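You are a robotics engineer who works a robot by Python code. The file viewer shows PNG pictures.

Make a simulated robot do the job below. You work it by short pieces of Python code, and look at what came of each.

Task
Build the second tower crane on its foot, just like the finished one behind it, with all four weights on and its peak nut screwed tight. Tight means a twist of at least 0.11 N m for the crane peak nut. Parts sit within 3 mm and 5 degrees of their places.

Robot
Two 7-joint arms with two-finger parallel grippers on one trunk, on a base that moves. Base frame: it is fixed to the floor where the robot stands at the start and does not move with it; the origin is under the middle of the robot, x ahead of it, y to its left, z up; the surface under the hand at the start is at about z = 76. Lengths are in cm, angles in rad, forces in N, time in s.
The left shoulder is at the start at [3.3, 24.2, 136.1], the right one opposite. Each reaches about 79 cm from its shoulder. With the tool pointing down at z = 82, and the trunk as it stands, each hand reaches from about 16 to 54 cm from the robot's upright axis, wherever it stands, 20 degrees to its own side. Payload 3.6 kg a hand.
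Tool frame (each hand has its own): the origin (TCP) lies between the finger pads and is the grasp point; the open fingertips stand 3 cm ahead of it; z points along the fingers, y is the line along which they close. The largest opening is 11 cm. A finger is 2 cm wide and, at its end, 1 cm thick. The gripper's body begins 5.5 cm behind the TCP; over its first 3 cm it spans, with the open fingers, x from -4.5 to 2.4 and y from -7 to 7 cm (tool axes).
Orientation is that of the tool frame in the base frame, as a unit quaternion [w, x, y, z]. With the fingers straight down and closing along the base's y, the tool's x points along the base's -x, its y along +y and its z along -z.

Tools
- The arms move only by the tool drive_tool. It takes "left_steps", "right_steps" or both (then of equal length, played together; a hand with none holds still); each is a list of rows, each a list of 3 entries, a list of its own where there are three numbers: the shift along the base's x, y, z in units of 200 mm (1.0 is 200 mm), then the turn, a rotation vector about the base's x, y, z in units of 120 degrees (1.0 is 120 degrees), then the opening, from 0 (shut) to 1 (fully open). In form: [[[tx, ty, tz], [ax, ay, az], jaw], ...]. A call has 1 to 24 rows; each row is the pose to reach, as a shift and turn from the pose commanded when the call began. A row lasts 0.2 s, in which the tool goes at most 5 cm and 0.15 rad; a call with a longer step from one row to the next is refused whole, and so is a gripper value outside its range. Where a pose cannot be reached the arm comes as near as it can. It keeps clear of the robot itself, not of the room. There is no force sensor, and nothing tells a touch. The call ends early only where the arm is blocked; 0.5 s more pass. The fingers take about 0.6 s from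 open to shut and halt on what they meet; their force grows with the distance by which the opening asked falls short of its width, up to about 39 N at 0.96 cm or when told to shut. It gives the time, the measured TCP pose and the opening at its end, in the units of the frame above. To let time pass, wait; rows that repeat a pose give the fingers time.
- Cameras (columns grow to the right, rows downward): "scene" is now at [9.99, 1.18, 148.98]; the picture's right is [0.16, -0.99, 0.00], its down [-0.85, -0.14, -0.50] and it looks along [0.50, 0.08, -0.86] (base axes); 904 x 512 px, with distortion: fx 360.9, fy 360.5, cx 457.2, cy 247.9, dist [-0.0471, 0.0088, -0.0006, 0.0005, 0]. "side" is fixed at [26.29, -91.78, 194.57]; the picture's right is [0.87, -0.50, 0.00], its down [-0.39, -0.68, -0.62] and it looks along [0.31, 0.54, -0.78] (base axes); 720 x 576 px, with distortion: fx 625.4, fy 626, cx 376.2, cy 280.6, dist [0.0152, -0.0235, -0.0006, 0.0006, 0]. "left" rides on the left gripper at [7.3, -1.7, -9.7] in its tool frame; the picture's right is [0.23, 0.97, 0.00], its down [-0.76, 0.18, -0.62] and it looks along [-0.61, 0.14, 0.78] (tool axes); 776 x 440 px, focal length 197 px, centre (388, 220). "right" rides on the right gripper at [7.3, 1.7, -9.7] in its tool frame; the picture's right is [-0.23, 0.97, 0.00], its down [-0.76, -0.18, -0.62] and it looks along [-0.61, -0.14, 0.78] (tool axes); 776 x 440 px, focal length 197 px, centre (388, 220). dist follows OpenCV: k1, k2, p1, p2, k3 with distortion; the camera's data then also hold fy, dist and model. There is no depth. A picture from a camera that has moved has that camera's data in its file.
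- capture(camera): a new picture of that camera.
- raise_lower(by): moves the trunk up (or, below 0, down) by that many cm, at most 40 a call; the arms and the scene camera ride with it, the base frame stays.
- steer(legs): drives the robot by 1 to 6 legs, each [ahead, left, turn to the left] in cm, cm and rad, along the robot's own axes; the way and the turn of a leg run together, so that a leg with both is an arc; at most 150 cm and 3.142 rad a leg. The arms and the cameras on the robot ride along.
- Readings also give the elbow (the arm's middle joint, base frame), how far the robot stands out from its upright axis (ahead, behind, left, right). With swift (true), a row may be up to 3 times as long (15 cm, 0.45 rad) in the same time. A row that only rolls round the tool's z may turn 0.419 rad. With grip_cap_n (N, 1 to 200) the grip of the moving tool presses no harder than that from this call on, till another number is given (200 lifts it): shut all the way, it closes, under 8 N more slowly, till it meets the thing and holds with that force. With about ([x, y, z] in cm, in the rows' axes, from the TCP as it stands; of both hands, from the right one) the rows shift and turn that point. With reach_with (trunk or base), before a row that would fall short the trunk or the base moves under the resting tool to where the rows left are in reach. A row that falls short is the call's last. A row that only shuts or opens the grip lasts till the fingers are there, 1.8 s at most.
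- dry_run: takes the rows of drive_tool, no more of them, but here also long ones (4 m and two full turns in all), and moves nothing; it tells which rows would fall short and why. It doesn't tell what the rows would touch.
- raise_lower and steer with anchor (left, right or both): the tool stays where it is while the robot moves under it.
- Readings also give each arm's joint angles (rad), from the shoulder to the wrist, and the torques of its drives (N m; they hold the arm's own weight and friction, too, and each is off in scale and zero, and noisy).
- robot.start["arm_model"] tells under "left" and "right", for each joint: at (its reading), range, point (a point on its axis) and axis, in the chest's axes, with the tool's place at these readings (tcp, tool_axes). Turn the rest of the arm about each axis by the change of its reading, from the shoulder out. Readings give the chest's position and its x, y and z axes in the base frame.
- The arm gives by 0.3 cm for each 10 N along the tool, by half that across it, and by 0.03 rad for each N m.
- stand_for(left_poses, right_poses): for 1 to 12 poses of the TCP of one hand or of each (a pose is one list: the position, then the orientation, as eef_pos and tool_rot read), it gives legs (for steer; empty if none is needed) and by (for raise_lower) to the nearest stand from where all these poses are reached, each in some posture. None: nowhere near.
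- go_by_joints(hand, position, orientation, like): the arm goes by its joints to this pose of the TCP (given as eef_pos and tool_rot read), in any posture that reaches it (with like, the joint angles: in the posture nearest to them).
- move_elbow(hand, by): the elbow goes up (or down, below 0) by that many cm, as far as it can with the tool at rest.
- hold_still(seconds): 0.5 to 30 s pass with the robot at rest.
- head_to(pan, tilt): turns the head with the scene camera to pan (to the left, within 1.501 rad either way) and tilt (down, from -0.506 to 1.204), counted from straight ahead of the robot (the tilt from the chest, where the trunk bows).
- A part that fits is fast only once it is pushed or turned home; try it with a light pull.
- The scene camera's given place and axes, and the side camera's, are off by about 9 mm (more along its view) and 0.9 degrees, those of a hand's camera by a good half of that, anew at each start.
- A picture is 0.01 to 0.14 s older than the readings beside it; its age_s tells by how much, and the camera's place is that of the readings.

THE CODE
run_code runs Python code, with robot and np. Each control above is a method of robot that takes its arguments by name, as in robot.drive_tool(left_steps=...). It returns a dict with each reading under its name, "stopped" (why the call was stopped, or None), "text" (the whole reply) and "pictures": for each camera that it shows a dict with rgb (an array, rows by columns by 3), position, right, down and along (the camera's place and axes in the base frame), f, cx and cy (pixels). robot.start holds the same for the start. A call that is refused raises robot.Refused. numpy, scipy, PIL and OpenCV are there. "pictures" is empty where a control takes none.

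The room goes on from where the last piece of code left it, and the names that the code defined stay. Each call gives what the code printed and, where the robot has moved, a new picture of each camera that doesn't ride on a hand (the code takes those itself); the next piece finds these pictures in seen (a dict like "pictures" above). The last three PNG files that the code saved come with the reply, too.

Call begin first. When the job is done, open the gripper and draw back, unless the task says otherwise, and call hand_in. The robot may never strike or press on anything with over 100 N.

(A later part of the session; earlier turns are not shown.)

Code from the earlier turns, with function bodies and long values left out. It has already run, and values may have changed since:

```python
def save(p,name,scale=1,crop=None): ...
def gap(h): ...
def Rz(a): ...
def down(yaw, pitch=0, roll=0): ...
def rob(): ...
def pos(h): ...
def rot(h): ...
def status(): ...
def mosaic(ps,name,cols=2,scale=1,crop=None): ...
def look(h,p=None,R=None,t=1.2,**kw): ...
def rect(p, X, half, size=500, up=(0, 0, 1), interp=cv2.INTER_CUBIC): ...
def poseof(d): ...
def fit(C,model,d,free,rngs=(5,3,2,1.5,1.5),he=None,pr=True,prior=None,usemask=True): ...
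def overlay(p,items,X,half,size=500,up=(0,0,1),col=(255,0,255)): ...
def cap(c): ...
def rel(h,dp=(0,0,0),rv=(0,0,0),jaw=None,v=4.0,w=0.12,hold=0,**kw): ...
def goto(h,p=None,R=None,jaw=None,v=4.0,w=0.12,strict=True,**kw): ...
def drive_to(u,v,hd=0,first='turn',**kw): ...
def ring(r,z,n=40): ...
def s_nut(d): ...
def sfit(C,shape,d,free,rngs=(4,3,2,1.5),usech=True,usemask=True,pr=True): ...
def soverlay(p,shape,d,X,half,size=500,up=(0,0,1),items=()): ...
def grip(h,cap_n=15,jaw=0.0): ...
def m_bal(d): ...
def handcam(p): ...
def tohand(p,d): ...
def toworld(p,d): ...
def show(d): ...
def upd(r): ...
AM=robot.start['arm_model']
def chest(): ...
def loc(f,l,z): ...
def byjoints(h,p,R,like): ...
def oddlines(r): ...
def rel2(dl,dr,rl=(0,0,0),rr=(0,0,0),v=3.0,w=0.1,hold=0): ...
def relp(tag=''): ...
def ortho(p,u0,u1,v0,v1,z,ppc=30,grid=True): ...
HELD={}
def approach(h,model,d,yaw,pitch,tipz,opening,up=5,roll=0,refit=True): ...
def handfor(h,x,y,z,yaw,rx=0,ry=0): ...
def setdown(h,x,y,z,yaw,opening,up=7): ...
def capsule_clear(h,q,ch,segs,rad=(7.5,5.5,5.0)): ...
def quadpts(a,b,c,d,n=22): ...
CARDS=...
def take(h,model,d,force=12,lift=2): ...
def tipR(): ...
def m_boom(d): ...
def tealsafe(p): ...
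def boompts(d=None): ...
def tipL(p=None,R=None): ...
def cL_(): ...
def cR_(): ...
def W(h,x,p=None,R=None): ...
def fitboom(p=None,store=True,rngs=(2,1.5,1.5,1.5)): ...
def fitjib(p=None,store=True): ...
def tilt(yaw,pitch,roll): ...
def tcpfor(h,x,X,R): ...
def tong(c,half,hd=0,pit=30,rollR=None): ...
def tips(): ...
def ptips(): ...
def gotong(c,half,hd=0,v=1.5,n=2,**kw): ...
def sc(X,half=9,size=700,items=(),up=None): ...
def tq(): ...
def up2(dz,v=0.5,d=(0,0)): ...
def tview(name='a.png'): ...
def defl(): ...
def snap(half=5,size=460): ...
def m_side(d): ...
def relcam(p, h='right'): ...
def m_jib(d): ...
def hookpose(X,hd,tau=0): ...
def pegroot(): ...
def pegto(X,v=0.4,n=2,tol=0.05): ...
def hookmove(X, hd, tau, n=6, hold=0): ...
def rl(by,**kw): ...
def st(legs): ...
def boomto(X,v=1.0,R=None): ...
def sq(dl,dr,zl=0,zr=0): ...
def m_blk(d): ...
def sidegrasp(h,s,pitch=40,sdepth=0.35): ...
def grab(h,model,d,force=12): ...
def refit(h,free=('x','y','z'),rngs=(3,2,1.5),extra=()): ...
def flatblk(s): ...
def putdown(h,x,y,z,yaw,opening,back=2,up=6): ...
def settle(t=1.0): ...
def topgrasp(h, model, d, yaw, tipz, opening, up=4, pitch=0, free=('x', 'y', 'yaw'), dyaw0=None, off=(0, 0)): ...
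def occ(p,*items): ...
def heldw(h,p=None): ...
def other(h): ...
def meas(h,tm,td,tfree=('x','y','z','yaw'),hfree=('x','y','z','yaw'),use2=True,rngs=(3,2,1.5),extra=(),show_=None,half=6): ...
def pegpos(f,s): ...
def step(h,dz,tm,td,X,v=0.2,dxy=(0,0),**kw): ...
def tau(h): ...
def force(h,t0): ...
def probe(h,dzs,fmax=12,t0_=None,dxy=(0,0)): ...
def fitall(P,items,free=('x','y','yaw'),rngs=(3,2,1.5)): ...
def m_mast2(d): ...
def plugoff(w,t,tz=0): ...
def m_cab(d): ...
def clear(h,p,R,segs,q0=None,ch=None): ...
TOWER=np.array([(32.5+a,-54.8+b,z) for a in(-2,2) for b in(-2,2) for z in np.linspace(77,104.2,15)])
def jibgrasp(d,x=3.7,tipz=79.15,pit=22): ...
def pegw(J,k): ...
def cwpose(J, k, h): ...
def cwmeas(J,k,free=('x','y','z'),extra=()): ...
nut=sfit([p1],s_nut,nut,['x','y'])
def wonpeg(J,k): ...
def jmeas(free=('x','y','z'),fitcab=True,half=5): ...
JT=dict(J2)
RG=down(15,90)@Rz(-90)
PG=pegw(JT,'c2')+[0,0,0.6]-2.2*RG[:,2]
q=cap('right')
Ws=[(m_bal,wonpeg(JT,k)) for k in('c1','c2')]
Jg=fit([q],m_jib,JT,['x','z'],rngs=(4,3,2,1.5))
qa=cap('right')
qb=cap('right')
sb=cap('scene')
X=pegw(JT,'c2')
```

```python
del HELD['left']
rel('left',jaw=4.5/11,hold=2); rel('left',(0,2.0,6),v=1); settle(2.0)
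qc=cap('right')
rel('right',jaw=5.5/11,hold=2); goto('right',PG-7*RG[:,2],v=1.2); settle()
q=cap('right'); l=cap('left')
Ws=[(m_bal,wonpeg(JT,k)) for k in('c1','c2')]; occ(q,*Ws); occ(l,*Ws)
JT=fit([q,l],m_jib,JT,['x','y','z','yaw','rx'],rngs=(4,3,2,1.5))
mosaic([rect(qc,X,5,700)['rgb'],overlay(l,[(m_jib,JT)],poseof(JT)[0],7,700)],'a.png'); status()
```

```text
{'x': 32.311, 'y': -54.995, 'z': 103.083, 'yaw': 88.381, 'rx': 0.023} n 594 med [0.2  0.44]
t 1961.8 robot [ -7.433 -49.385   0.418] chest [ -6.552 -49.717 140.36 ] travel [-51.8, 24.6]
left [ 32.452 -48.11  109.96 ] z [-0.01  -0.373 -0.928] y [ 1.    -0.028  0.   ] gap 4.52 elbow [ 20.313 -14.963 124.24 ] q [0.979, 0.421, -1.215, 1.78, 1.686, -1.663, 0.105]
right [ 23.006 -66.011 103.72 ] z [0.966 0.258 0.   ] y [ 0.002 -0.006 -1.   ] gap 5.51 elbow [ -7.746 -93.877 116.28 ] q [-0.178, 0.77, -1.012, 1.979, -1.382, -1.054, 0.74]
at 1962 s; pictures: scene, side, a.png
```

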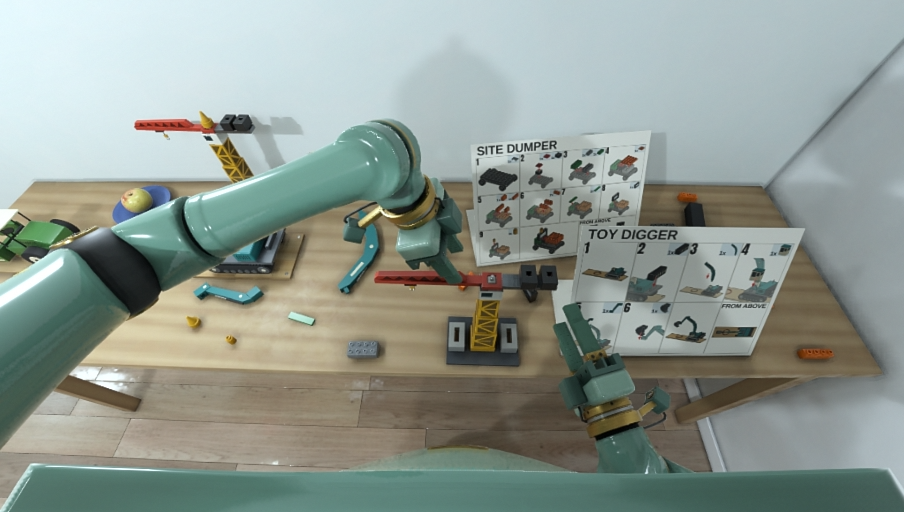

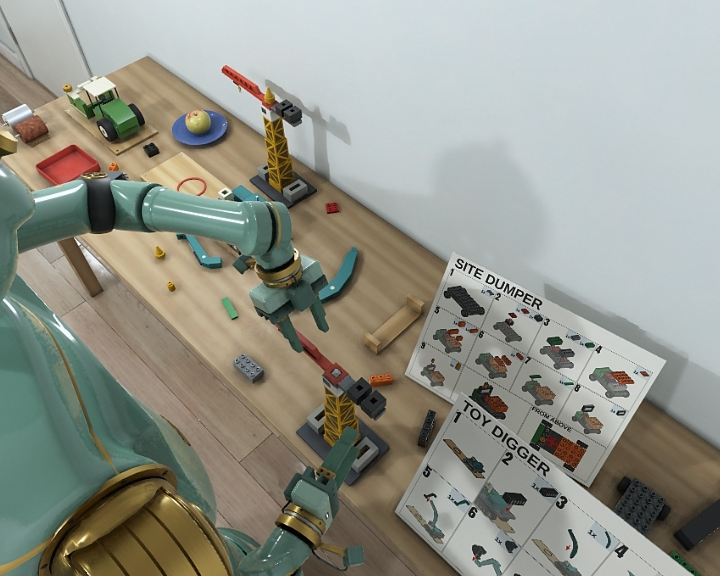

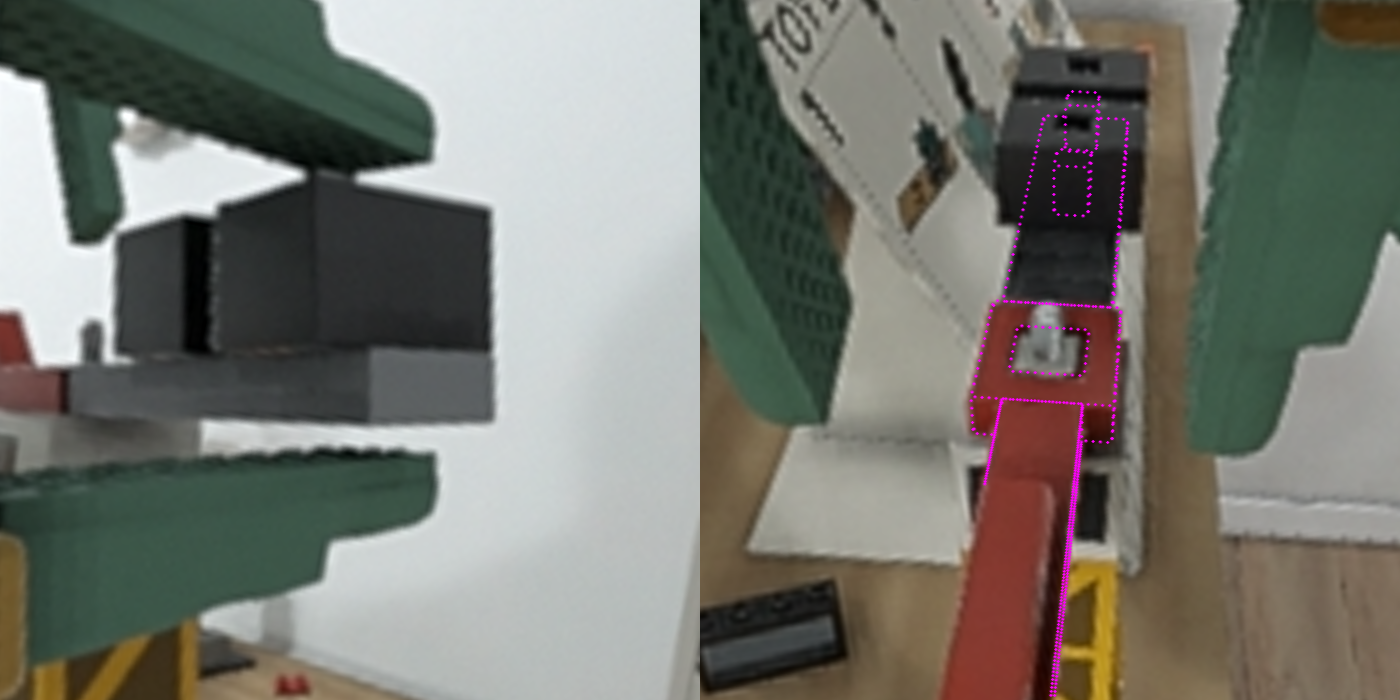

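```python
rel('left',(0,0,2),v=2); goto('left',(33,-20,110),v=3); goto('left',(30,-14,104),down(0,15),v=3)
goto('right',(19,-71,103),down(20,45),v=2,jaw=0.1)
goto('right',(15,-77,98),down(10,25),v=2)
r=upd(robot.raise_lower(by=-12)); print(oddlines(r)); status()
drive_to(-6,-10,0); settle(); status()
```

```text
[]
t 1975.0 robot [ -7.433 -49.385   0.418] chest [ -4.65  -49.755 128.48 ] travel [-39.8, 36.6]
left [ 29.982 -14.018  92.15 ] z [ 0.259  0.001 -0.966] y [0.001 1.    0.002] gap 4.52 elbow [  3.248   3.545 118.2  ] q [0.482, 1.257, -0.881, 2.096, 1.276, -1.375, 1.22]
right [ 14.743 -76.995  85.88 ] z [ 0.417  0.073 -0.906] y [-0.177  0.984 -0.002] gap 1.11 elbow [-14.561 -96.844 110.45 ] q [-0.637, 0.84, -0.272, 2.398, 0.457, -1.243, 1.004]
robot at [ -6.164 -10.925   0.418]
t 1979.2 robot [ -6.16  -10.947   0.418] chest [ -3.262 -10.568 128.52 ] travel [-39.8, 36.5]
left [31.196 25.389 92.22 ] z [ 0.257  0.004 -0.966] y [-0.005  1.     0.003] gap 4.52 elbow [  4.284  42.536 118.36 ] q [0.48, 1.257, -0.881, 2.096, 1.274, -1.374, 1.22]
right [ 16.492 -37.688  85.89 ] z [ 0.419  0.074 -0.905] y [-0.183  0.983 -0.004] gap 1.11 elbow [-12.397 -57.718 110.37 ] q [-0.637, 0.84, -0.274, 2.396, 0.456, -1.241, 1.005]
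at 1979 s; pictures: scene, side
```

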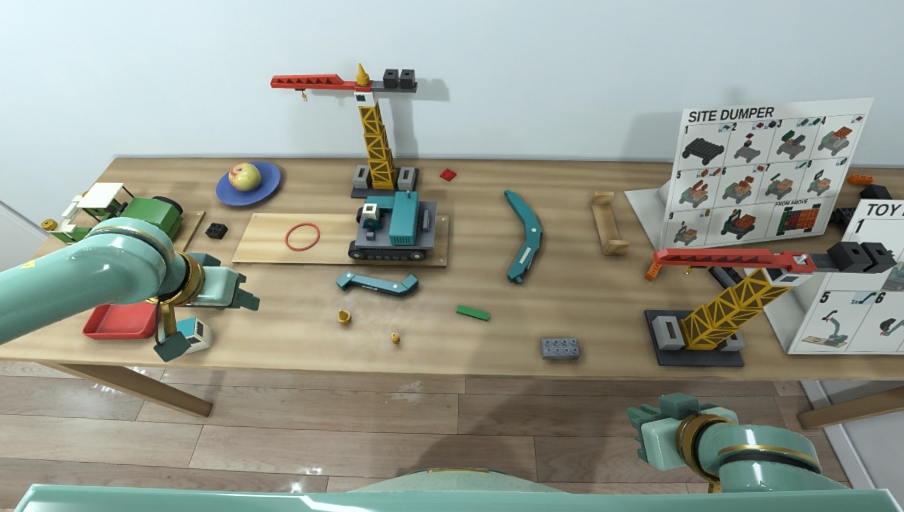

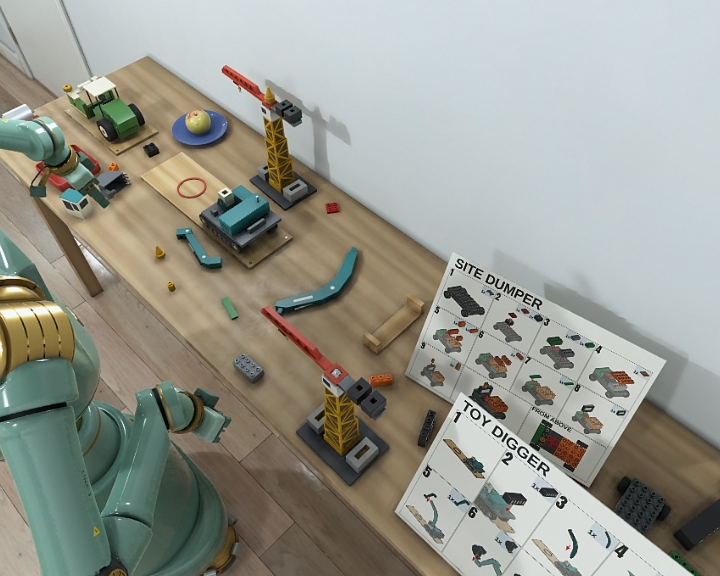

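```python
print(clear('left',np.array([62,17,105.5]),down(-10,58),TOWER))
goto('left',(45,20,103),down(-10,45),jaw=0.05,v=3)
pm=look('left',(61,18,105.5),down(-10,58),v=3)
print(pm['position'])
save(rect(pm,(73,8.95,104),6,1000),'a.png'); save(rect(pm,(73,11,98),18,1000),'b.png')
```

```text
(array([ 0.9 ,  0.61, -0.73,  1.39,  0.83, -0.92,  0.62]), np.float64(0.0), array([70.2, 68.9, 69.1, 66.9]), array([ 19.323,  30.074, 111.905]))
[ 49.607  18.676 104.635]
at 1984 s; pictures: scene, side, a.png, b.png
```

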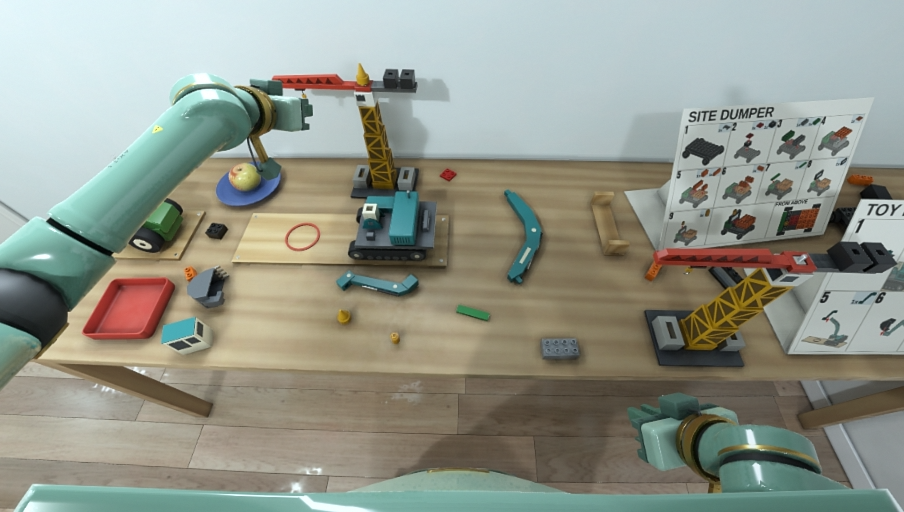

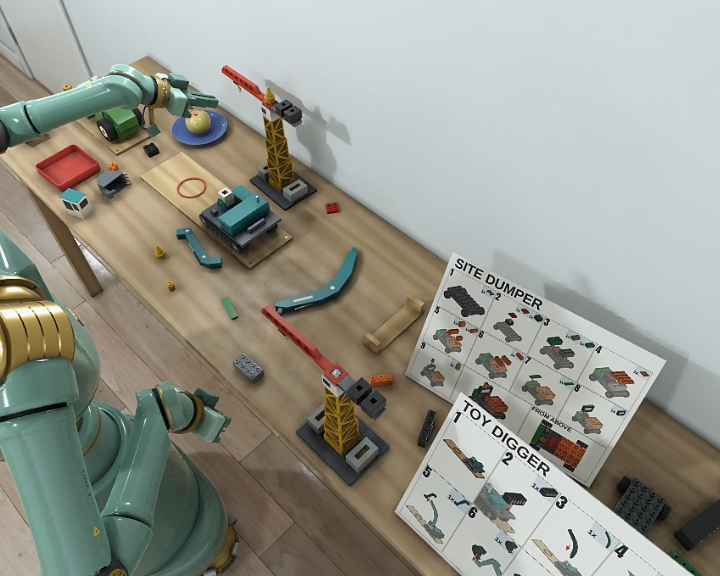

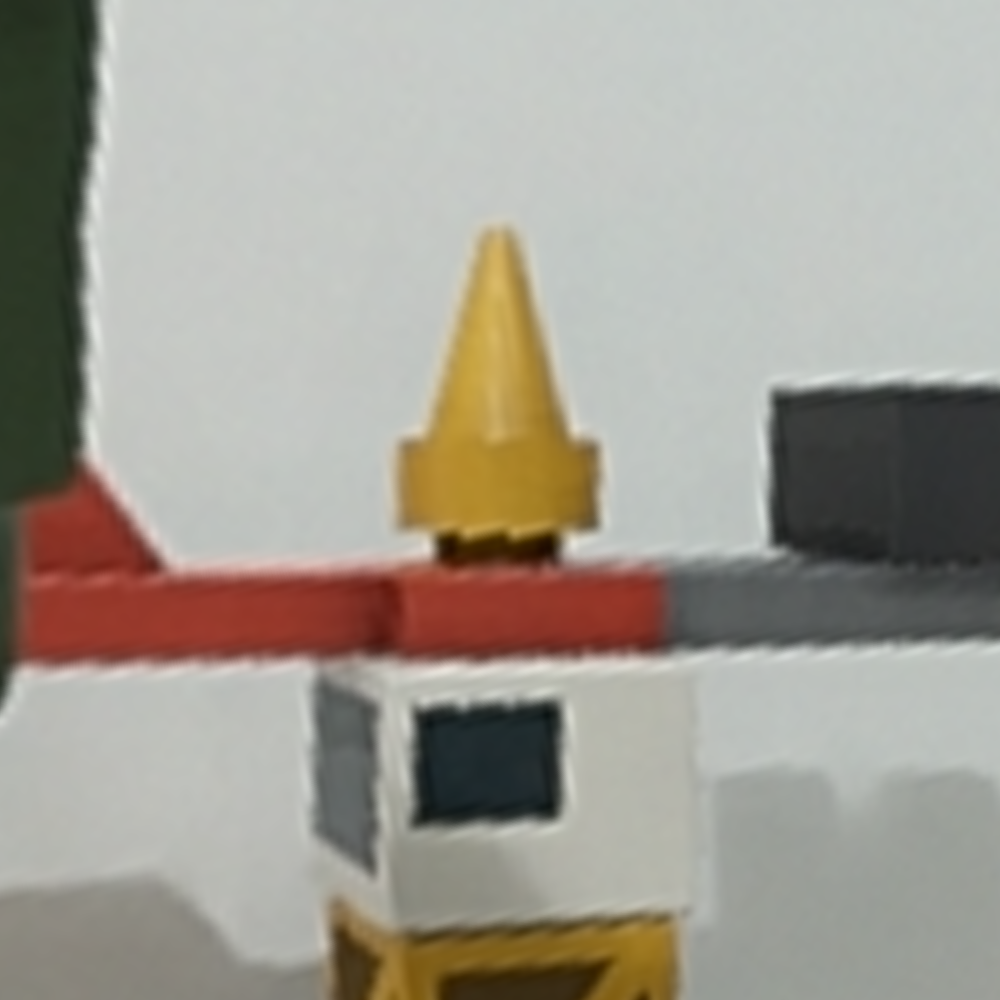

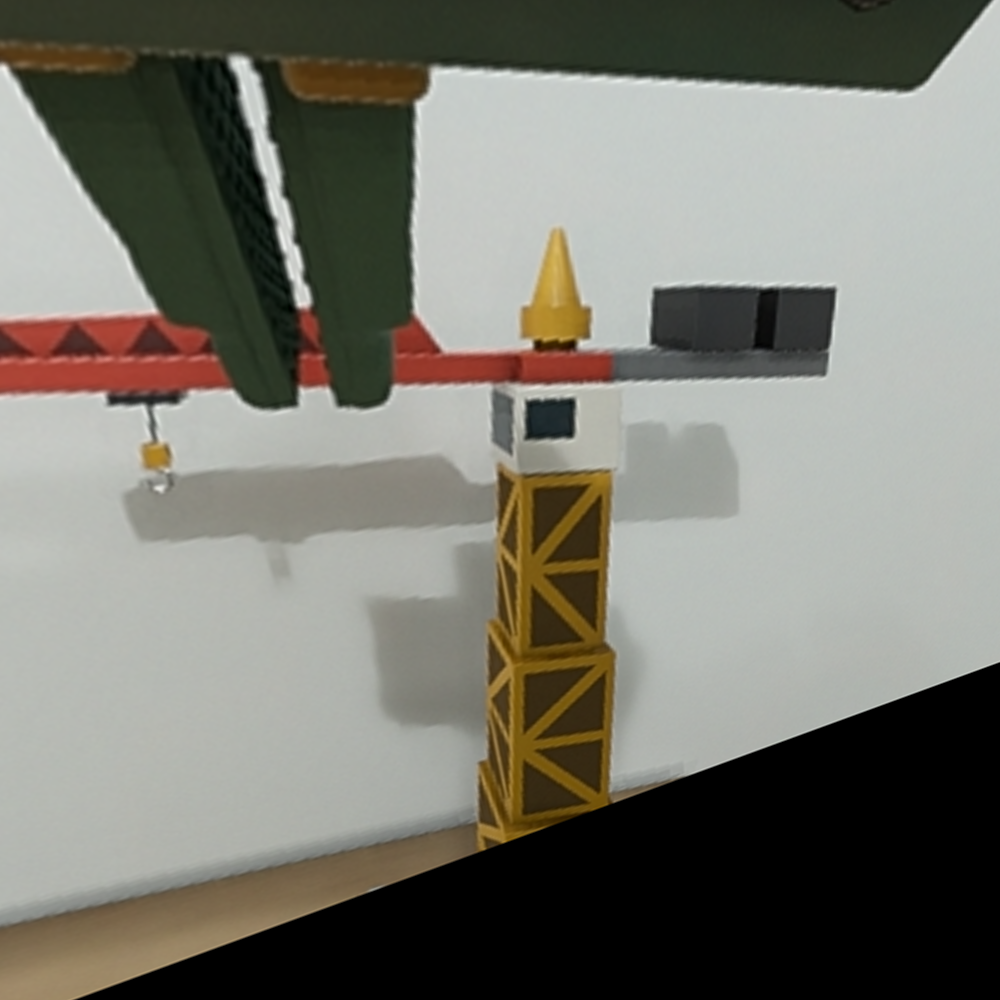

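```python
goto('left',(42,20,100),down(-10,50),v=3)
print(clear('left',np.array([34,19,82]),down(-10,55),TOWER))
pn=look('left',(34,19,82),down(-10,55),v=2.5); print(pn['position'])
save(soverlay(pn,s_nut,nut,(35.8,12.1,77.5),3.5,900),'a.png')
```

```text
(array([-0.1 ,  0.82, -0.6 ,  1.81, -0.23, -0.52,  1.28]), np.float64(0.01), array([70.1, 69.9, 68.4, 65.2]), array([ -3.314,  35.347, 105.88 ]))
[22.668 19.517 81.856]
at 1989 s; pictures: scene, side, a.png
```

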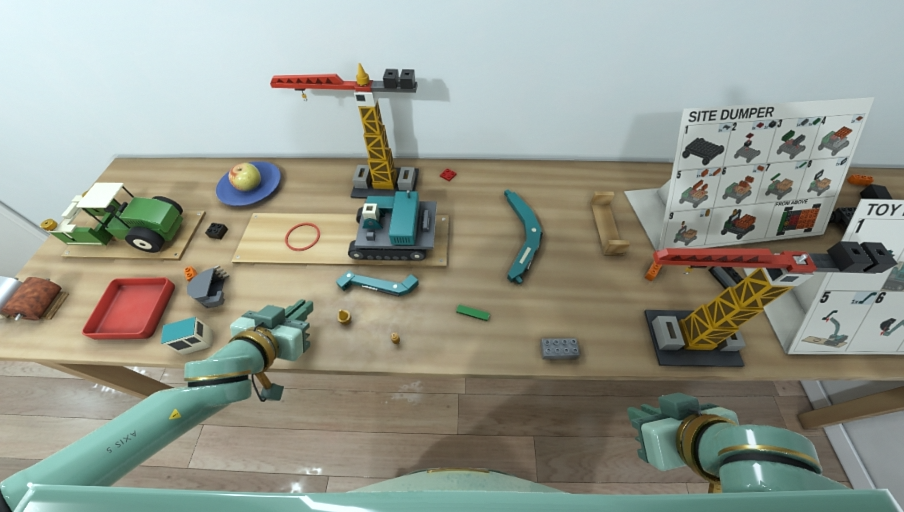

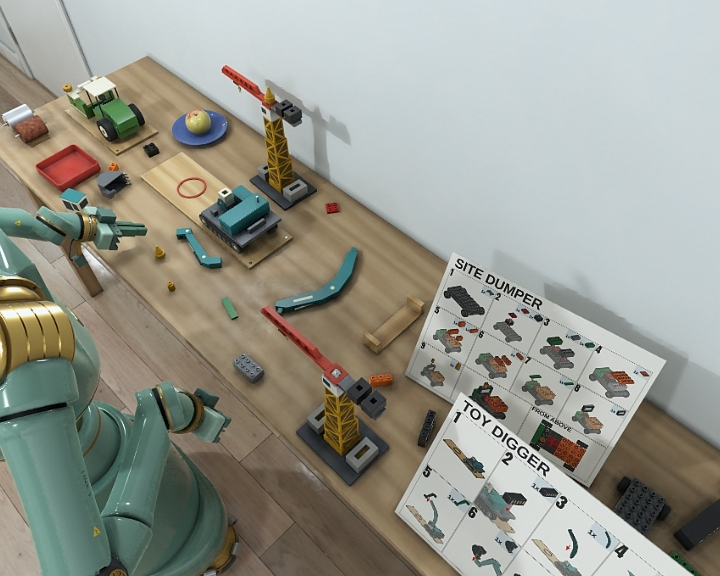

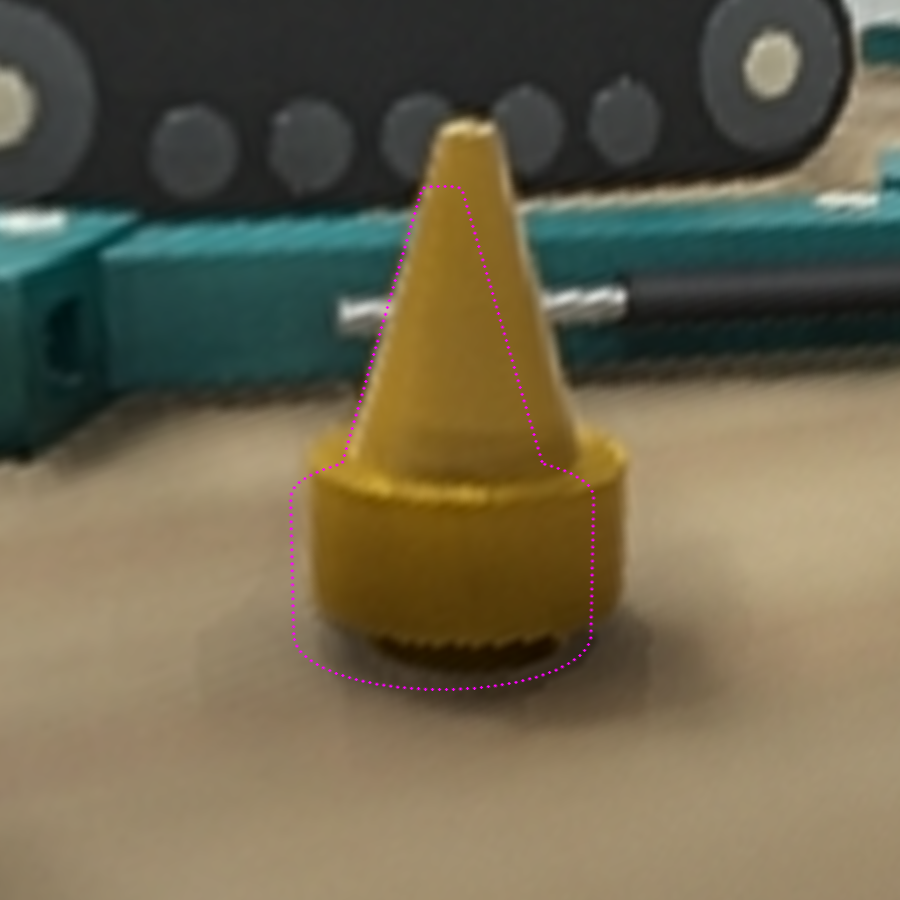

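```python
def s_nut2(d): # origin at the neck's bottom
    return [np.r_[ring(d['r'],d['h0']),ring(d['r'],d['h'])],np.r_[ring(d['rc'],d['h']),ring(d['rt'],d['ht'])],np.r_[ring(d['rn'],0),ring(d['rn'],d['h0'])]]
N={'x':35.6,'y':12.0,'z':76.03,'yaw':0,'r':1.21,'h0':0.42,'h':1.5,'rc':0.88,'rt':0.2,'ht':4.05,'rn':0.76}
goto('left',(35,17,90),down(0,20),jaw=4.2/11,v=2.5)
p1=look('left',(35.7,12.1,85.5),down(0,0),v=2.5)
p2=look('left',(35.7,12.1,85.5),down(-80,0),v=2.5)
N=sfit([pn,p1,p2],s_nut2,N,['x','y'],rngs=(6,4,3,2))
N=sfit([pn,p1,p2],s_nut2,N,['x','y','r','h','ht','rc'],rngs=(3,2,1.5))
mosaic([soverlay(q,s_nut2,N,(35.7,12.1,77.5),3,600,up=u) for q,u in((pn,(0,0,1)),(p1,(0,0,1)),(p2,(0,0,1)))],'a.png',cols=3); status()
```

```text
{'x': 35.594, 'y': 12.061} n 326 med 0.42
{'x': 35.584, 'y': 12.071, 'r': 1.195, 'h': 1.489, 'ht': 4.084, 'rc': 0.793} n 340 med 0.27
t 1997.0 robot [ -6.16  -10.947   0.418] chest [ -3.246 -10.583 128.51 ] travel [-39.8, 36.5]
left [35.632 12.091 85.44 ] z [ 0.     0.003 -1.   ] y [0.985 0.17  0.001] gap 4.24 elbow [ 14.011  31.155 107.44 ] q [0.667, 0.663, -0.988, 1.688, 1.433, -1.857, -0.01]
right [ 16.501 -37.691  85.88 ] z [ 0.419  0.074 -0.905] y [-0.183  0.983 -0.004] gap 1.11 elbow [-12.397 -57.718 110.37 ] q [-0.637, 0.84, -0.272, 2.396, 0.456, -1.243, 1.005]
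at 1997 s; pictures: scene, side, a.png
```

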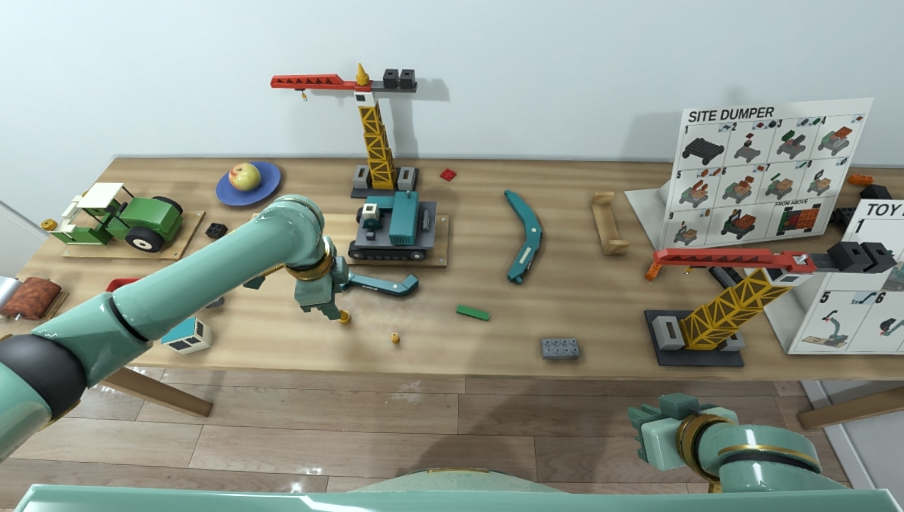

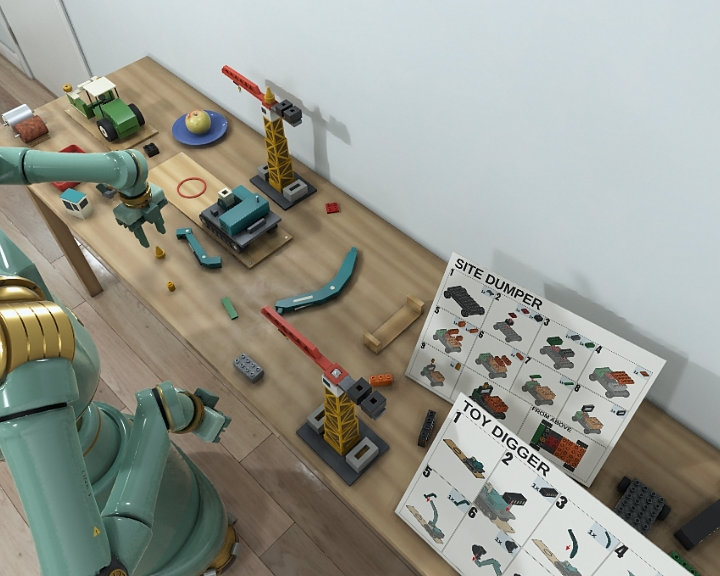

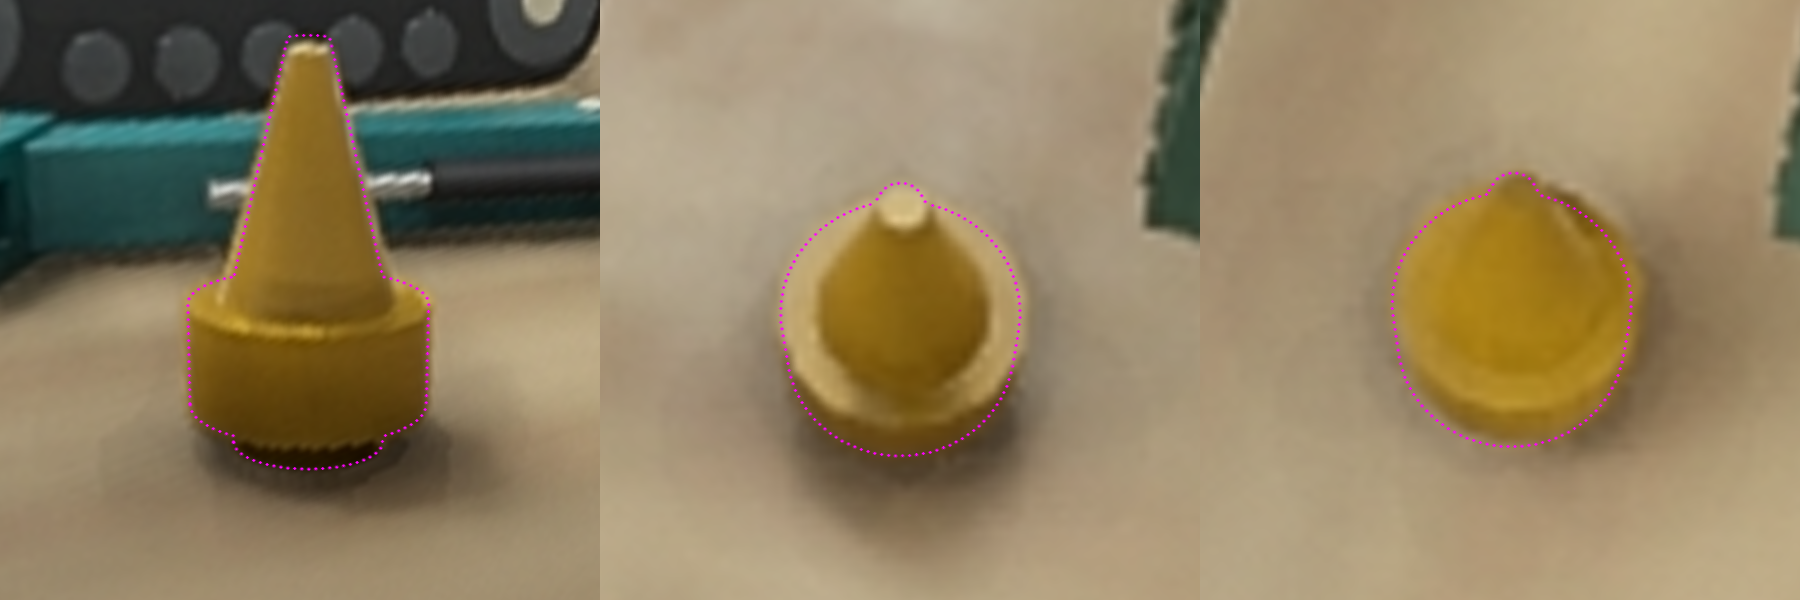

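```python
N['rc']=0.86; N['ht']=4.05
R=down(0,0); P=np.array([N['x'],N['y'],76.03+0.35+3])
goto('left',P+[0,0,6],R,v=2,jaw=3.8/11); goto('left',P+[0,0,2],R,v=1.5); goto('left',P,R,v=0.8); settle(0.8)
for i in range(3):
    p=cap('left'); N1=sfit([p],s_nut2,N,['x','y'],rngs=(3,2,1.5)); hd_=tohand(p,N1); show(hd_)
    e=np.array([N1['x'],N1['y'],P[2]])-p['tp']
    if abs(e).max()<0.06: break
    rel('left',e*0.9,v=0.3); settle(0.7)
save(soverlay(p,s_nut2,N1,poseof(N1)[0]+[0,0,1.5],4,800),'a.png')
```

```text
{'x': 35.403, 'y': 12.034} n 105 med 0.22
{'x': -0.175, 'y': -0.225, 'z': -3.559, 'yaw': -0.096, 'rx': -0.035, 'ry': 0.258}
{'x': 35.579, 'y': 11.963} n 112 med 0.49
{'x': -0.068, 'y': 0.02, 'z': -3.231, 'yaw': -0.126, 'rx': -0.018, 'ry': 0.236}
{'x': 35.563, 'y': 12.017} n 104 med 0.44
{'x': 0.054, 'y': -0.002, 'z': -3.331, 'yaw': -0.146, 'rx': -0.02, 'ry': 0.228}
at 2006 s; pictures: scene, side, a.png
```

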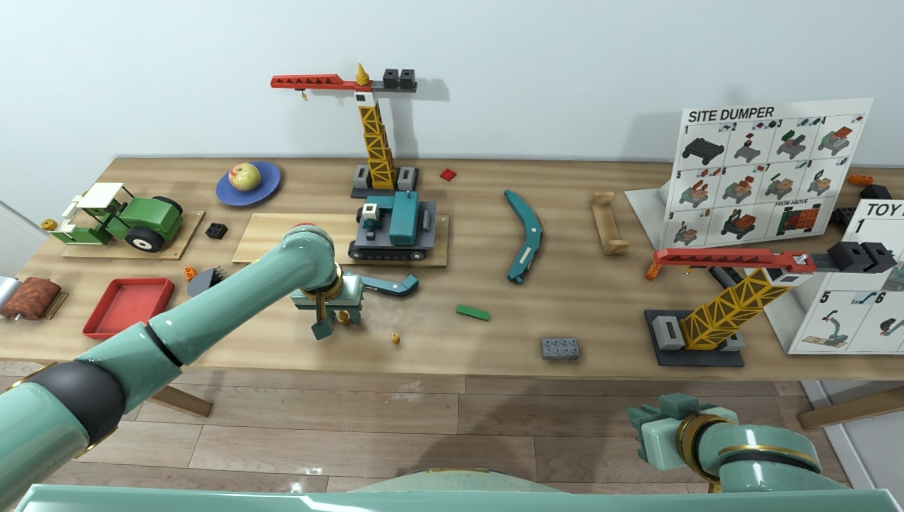

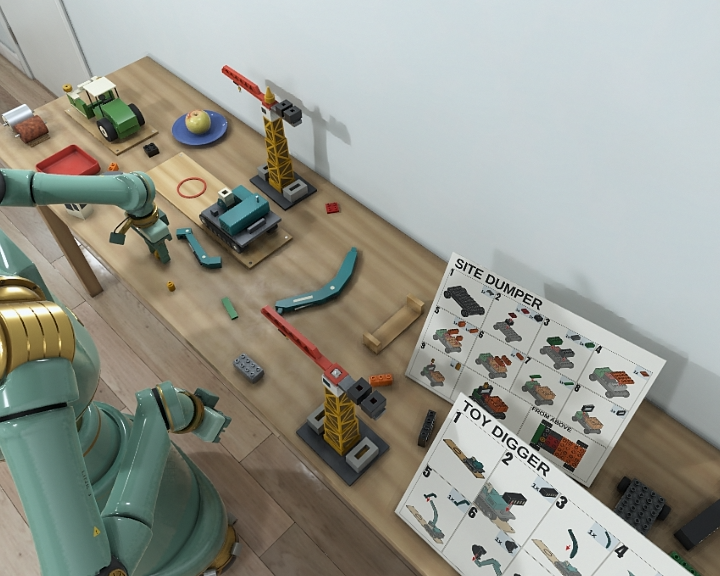

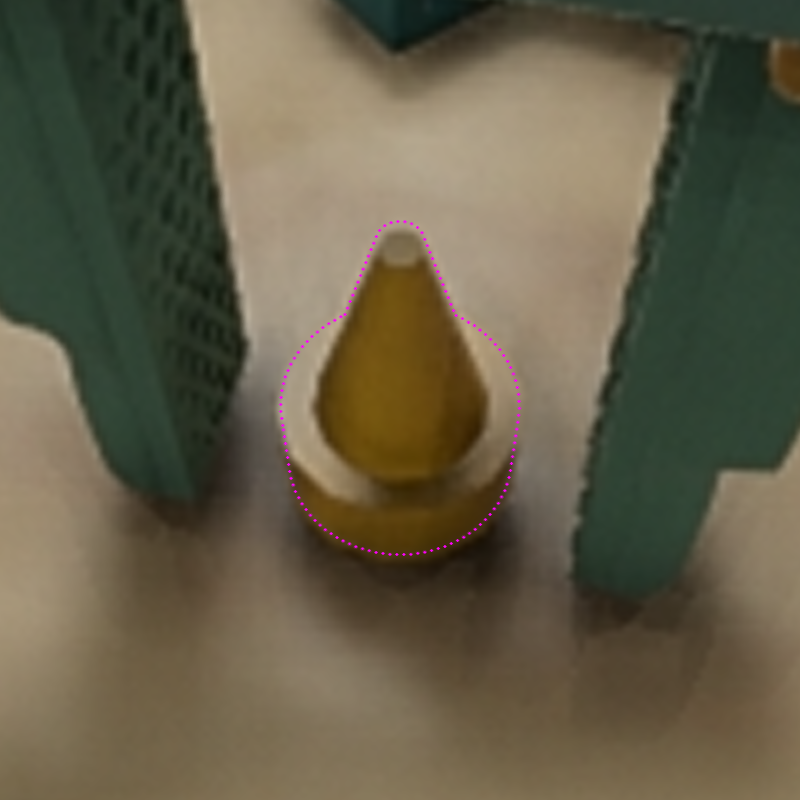

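```python
grip('left',15); p=cap('left'); NH=tohand(p,N1); NH.update(x=-0.02,y=0,yaw=0,rx=0,ry=0)
rel('left',(0,0,3),v=1); settle(); p=cap('left'); print(gap('left'))
NH2=sfit([handcam(p)],s_nut2,NH,['x','y'],rngs=(3,2,1.5)); show(NH2)
save(soverlay(handcam(p),s_nut2,NH2,poseof(NH2)[0]+[0,0,1.5],4,800),'a.png')
# reach check for screwing at the tower
lo,hi=np.array(AM['left']['range']).T; print(lo,hi)
c0,Rc=chest(); u0,v0,_=rob()
for (ru,rv_,dz) in[(-7.5,-50,12),(-7.5,-56,12),(-7.5,-62,12),(-4,-56,16),(-7.5,-56,18)]:
    ch=(c0+[ru-u0-1.8,rv_-v0,dz],Rc)
    print(ru,rv_,dz,clear('left',np.array([32.4,-54.9,107]),down(-90,0),CARDS,q0=[0.87,0.35,-1.22,1.65,1.53,-1.9,0],ch=ch))
```

```text
gap 2.43
2.43
{'x': 0.022, 'y': -0.02} n 88 med 0.18
{'x': 0.022, 'y': -0.02, 'z': -3.404, 'yaw': 0, 'rx': 0, 'ry': 0}
[-1.152 -0.401 -2.566  0.035 -2.862 -2.862 -3.002] [2.967 2.566 2.566 2.513 2.862 2.862 3.002]
-7.5 -50 12 (array([ 1.06, -0.01, -1.3 ,  1.41,  1.67, -2.11,  0.43]), np.float64(0.0), array([45.3, 24.6, 19.3, 15.6]), array([ 21.738, -28.079, 123.863]))
-7.5 -56 12 (array([ 1.04,  0.18, -1.28,  1.59,  1.71, -2.13,  0.43]), np.float64(0.0), array([45.1, 24.6, 19.3, 15.6]), array([ 21.405, -28.254, 123.431]))
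-7.5 -62 12 (array([ 1.02,  0.36, -1.25,  1.73,  1.73, -2.12,  0.38]), np.float64(0.02), array([45.2, 24.7, 19.3, 15.6]), array([ 20.142, -28.805, 123.426]))
-4 -56 16 (array([ 0.94,  0.2 , -1.33,  1.65,  1.59, -2.07,  0.44]), np.float64(0.0), array([45.6, 24.6, 19.3, 15.6]), array([ 22.842, -27.615, 124.722]))
-7.5 -56 18 (array([ 0.93,  0.16, -1.29,  1.47,  1.51, -1.98,  0.26]), np.float64(0.02), array([46.6, 24.7, 19.3, 15.6]), array([ 19.377, -29.046, 126.539]))
at 2011 s; pictures: scene, side, a.png
```

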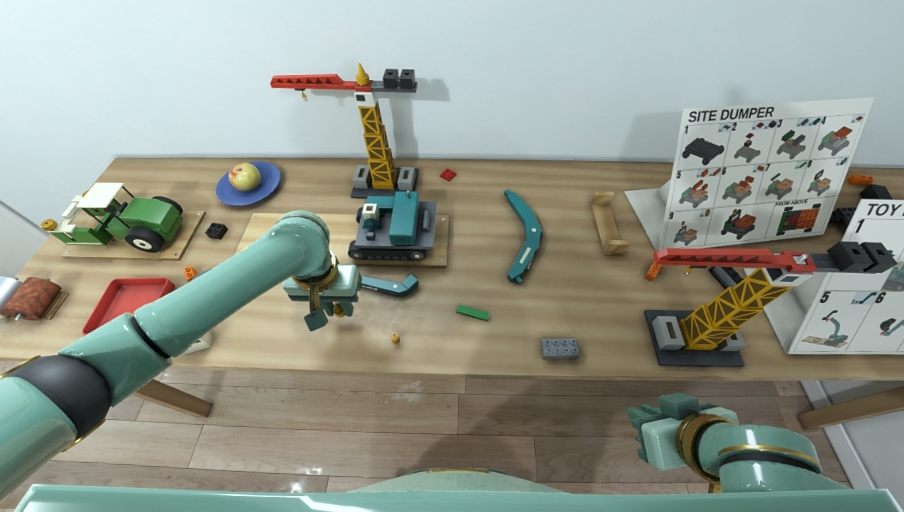

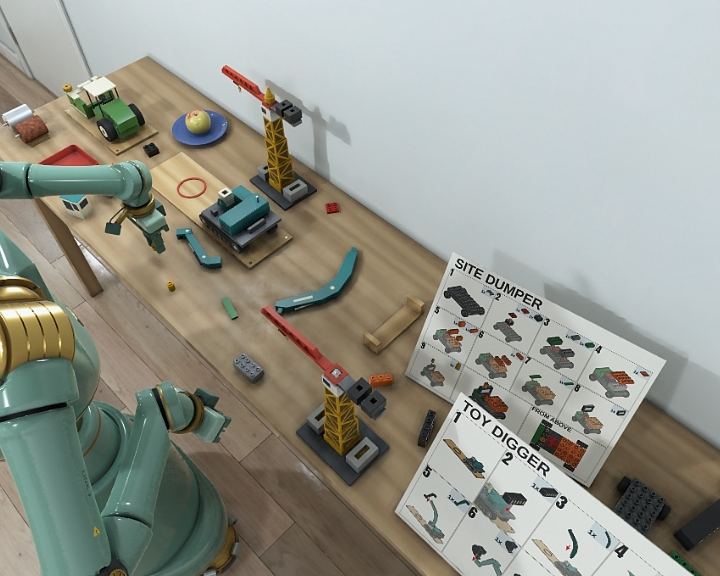

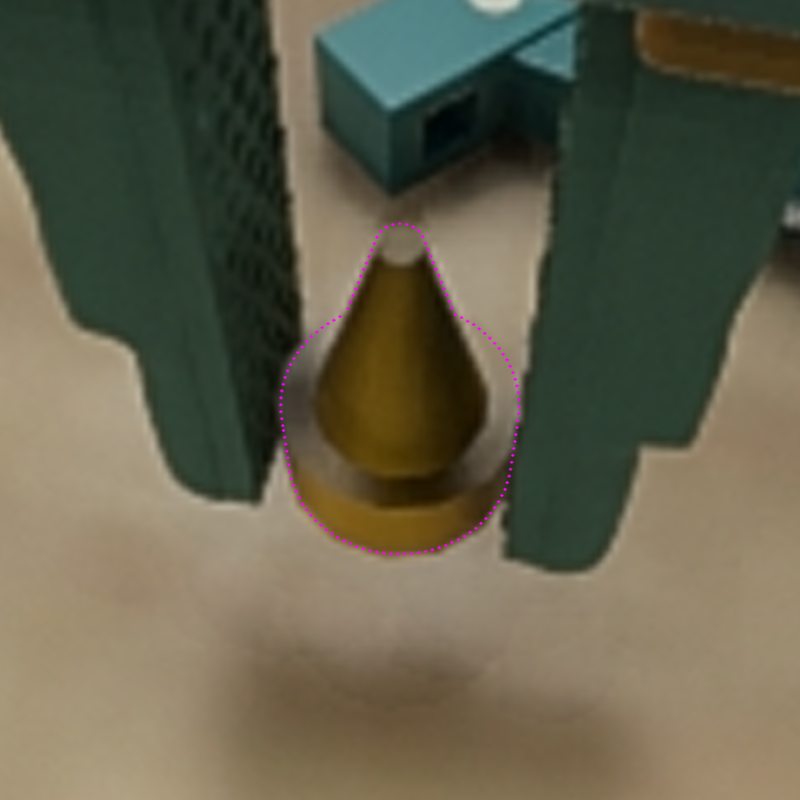

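```python
NH=dict(NH2); NH.update(x=0.0,y=0.0)
goto('left',(37,22,85),down(0,0),v=2)
drive_to(-7.5,-30,0); print(gap('left'))
drive_to(-7.5,-51,0); print(gap('left'))
r=upd(robot.raise_lower(by=13)); print(oddlines(r)); settle(); status()
pa=look('right',(22,-69,103),down(20,45),v=2.5)
pb=look('right',(24,-64.5,105),down(25,45),v=2)
save(rect(pb,poseof(JT)[0],8,900),'a.png'); status()
```

```text
robot at [ -6.991 -29.673   1.048]
2.43
robot at [ -7.725 -51.366  -0.442]
2.43
[]
t 2019.8 robot [ -7.723 -51.325  -0.442] chest [ -6.998 -51.348 141.4  ] travel [-52.9, 23.4]
left [ 35.578 -19.347  97.82 ] z [-0.006  0.001 -1.   ] y [0.014 1.    0.001] gap 2.43 elbow [ 10.209  -7.001 123.04 ] q [0.634, 0.782, -0.918, 1.489, 1.48, -1.705, 1.042]
right [ 14.285 -78.768  98.88 ] z [ 0.419  0.067 -0.906] y [-0.169  0.986 -0.005] gap 1.11 elbow [-18.115 -95.266 120.75 ] q [-0.648, 0.7, -0.192, 2.363, 0.557, -1.307, 0.843]
t 2024.9 robot [ -7.723 -51.325  -0.442] chest [ -6.995 -51.338 141.4  ] travel [-52.9, 23.4]
left [ 35.578 -19.347  97.83 ] z [-0.008 -0.001 -1.   ] y [ 0.014  1.    -0.001] gap 2.43 elbow [ 10.209  -7.001 123.04 ] q [0.634, 0.782, -0.918, 1.489, 1.48, -1.705, 1.042]
right [ 23.875 -64.331 105.03 ] z [ 0.639  0.298 -0.709] y [-0.422  0.906  0.001] gap 1.11 elbow [-10.77  -87.421 112.97 ] q [-0.262, 0.445, -0.51, 2.335, 0.394, -1.288, 0.639]
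at 2025 s; pictures: scene, side, a.png
```

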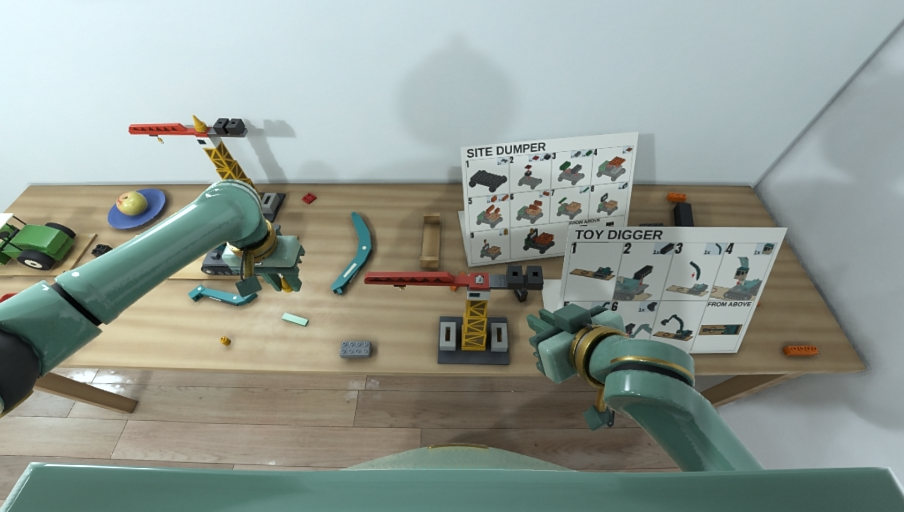

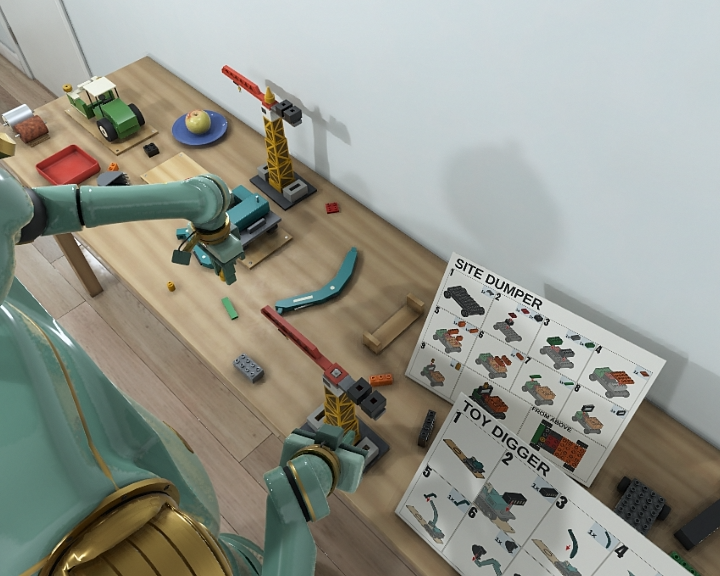

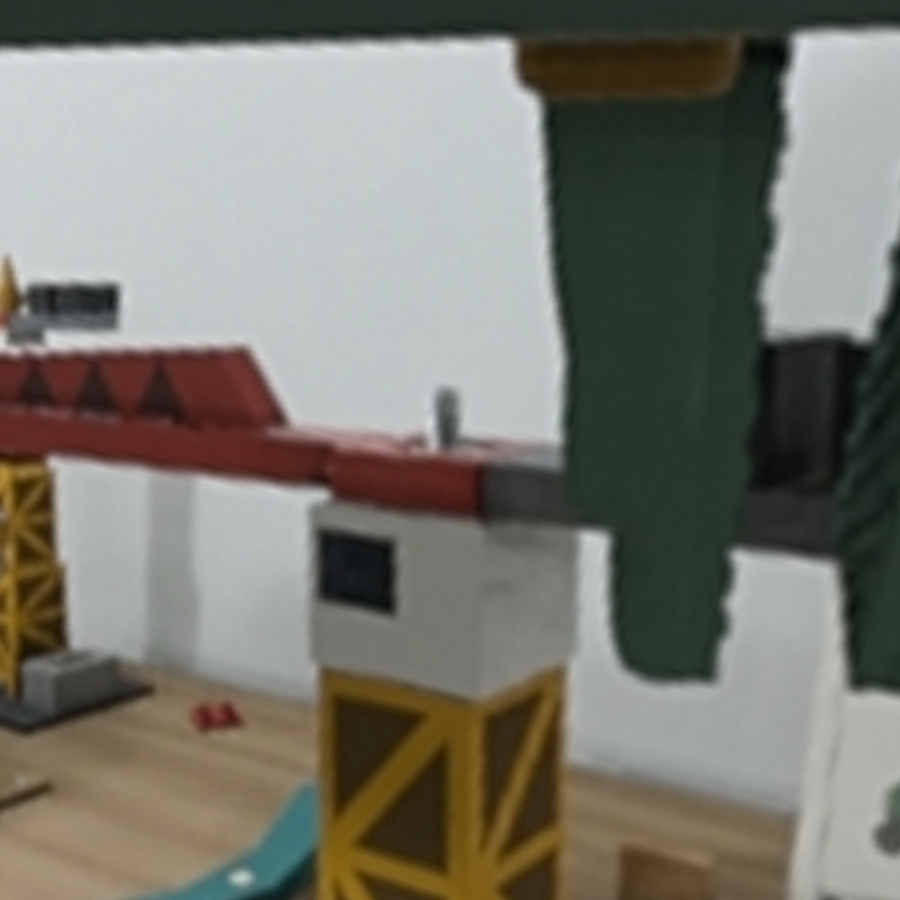

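```python
goto('left',(35,-22,113),v=3)
pl1=look('left',(32.35,-54.9,112),down(-50,0),v=2.5); status()
def nutw(p=None): return toworld(p if p is not None else {'tp':pos('left'),'tR':rot('left')},NH)
def m_nutocc(d): return [(0,0,0,1.5,2.3,2.3,''),(0,0,1.5,4.1,1.4,1.4,'')],[]
def jfit(C,J,free=('x','y','z','yaw'),rngs=(4,3,2,1.5),nutd=None):
    for q in C: occ(q,*[(m_bal,wonpeg(J,k)) for k in('c1','c2')],*([(m_nutocc,nutd)] if nutd else []))
    return fit(C,m_jib,J,list(free),rngs=rngs)
Ja=jfit([pl1],JT,('x','y','yaw'),nutd=nutw(pl1))
qb=cap('right'); Jb=jfit([pl1,qb,pa],Ja,nutd=nutw(pl1))
X=poseof(Jb)[0]
mosaic([soverlay(pl1,s_nut2,nutw(pl1),X+[0,0,1],6,700,items=[(m_jib,Jb)]),soverlay(qb,s_nut2,nutw(pl1),X+[0,0,3],7,700,items=[(m_jib,Jb)])],'a.png')
```

```text
t 2031.7 robot [ -7.723 -51.325  -0.442] chest [ -6.995 -51.37  141.36 ] travel [-52.9, 23.4]
left [ 32.421 -54.95  112.1  ] z [ 0.001 -0.003 -1.   ] y [ 0.767  0.641 -0.001] gap 2.43 elbow [ 22.061 -28.192 125.82 ] q [1.038, 0.056, -1.223, 1.515, 1.805, -2.267, 1.237]
right [ 23.878 -64.353 105.03 ] z [ 0.639  0.298 -0.709] y [-0.422  0.906  0.001] gap 1.11 elbow [-10.564 -87.808 113.15 ] q [-0.262, 0.445, -0.51, 2.335, 0.394, -1.29, 0.641]
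{'x': 32.431, 'y': -54.887, 'yaw': 89.289} n 334 med [0.56]
{'x': 32.421, 'y': -54.876, 'z': 103.109, 'yaw': 89.26} n 736 med [0.59 0.39 0.37]
at 2032 s; pictures: scene, side, a.png
```

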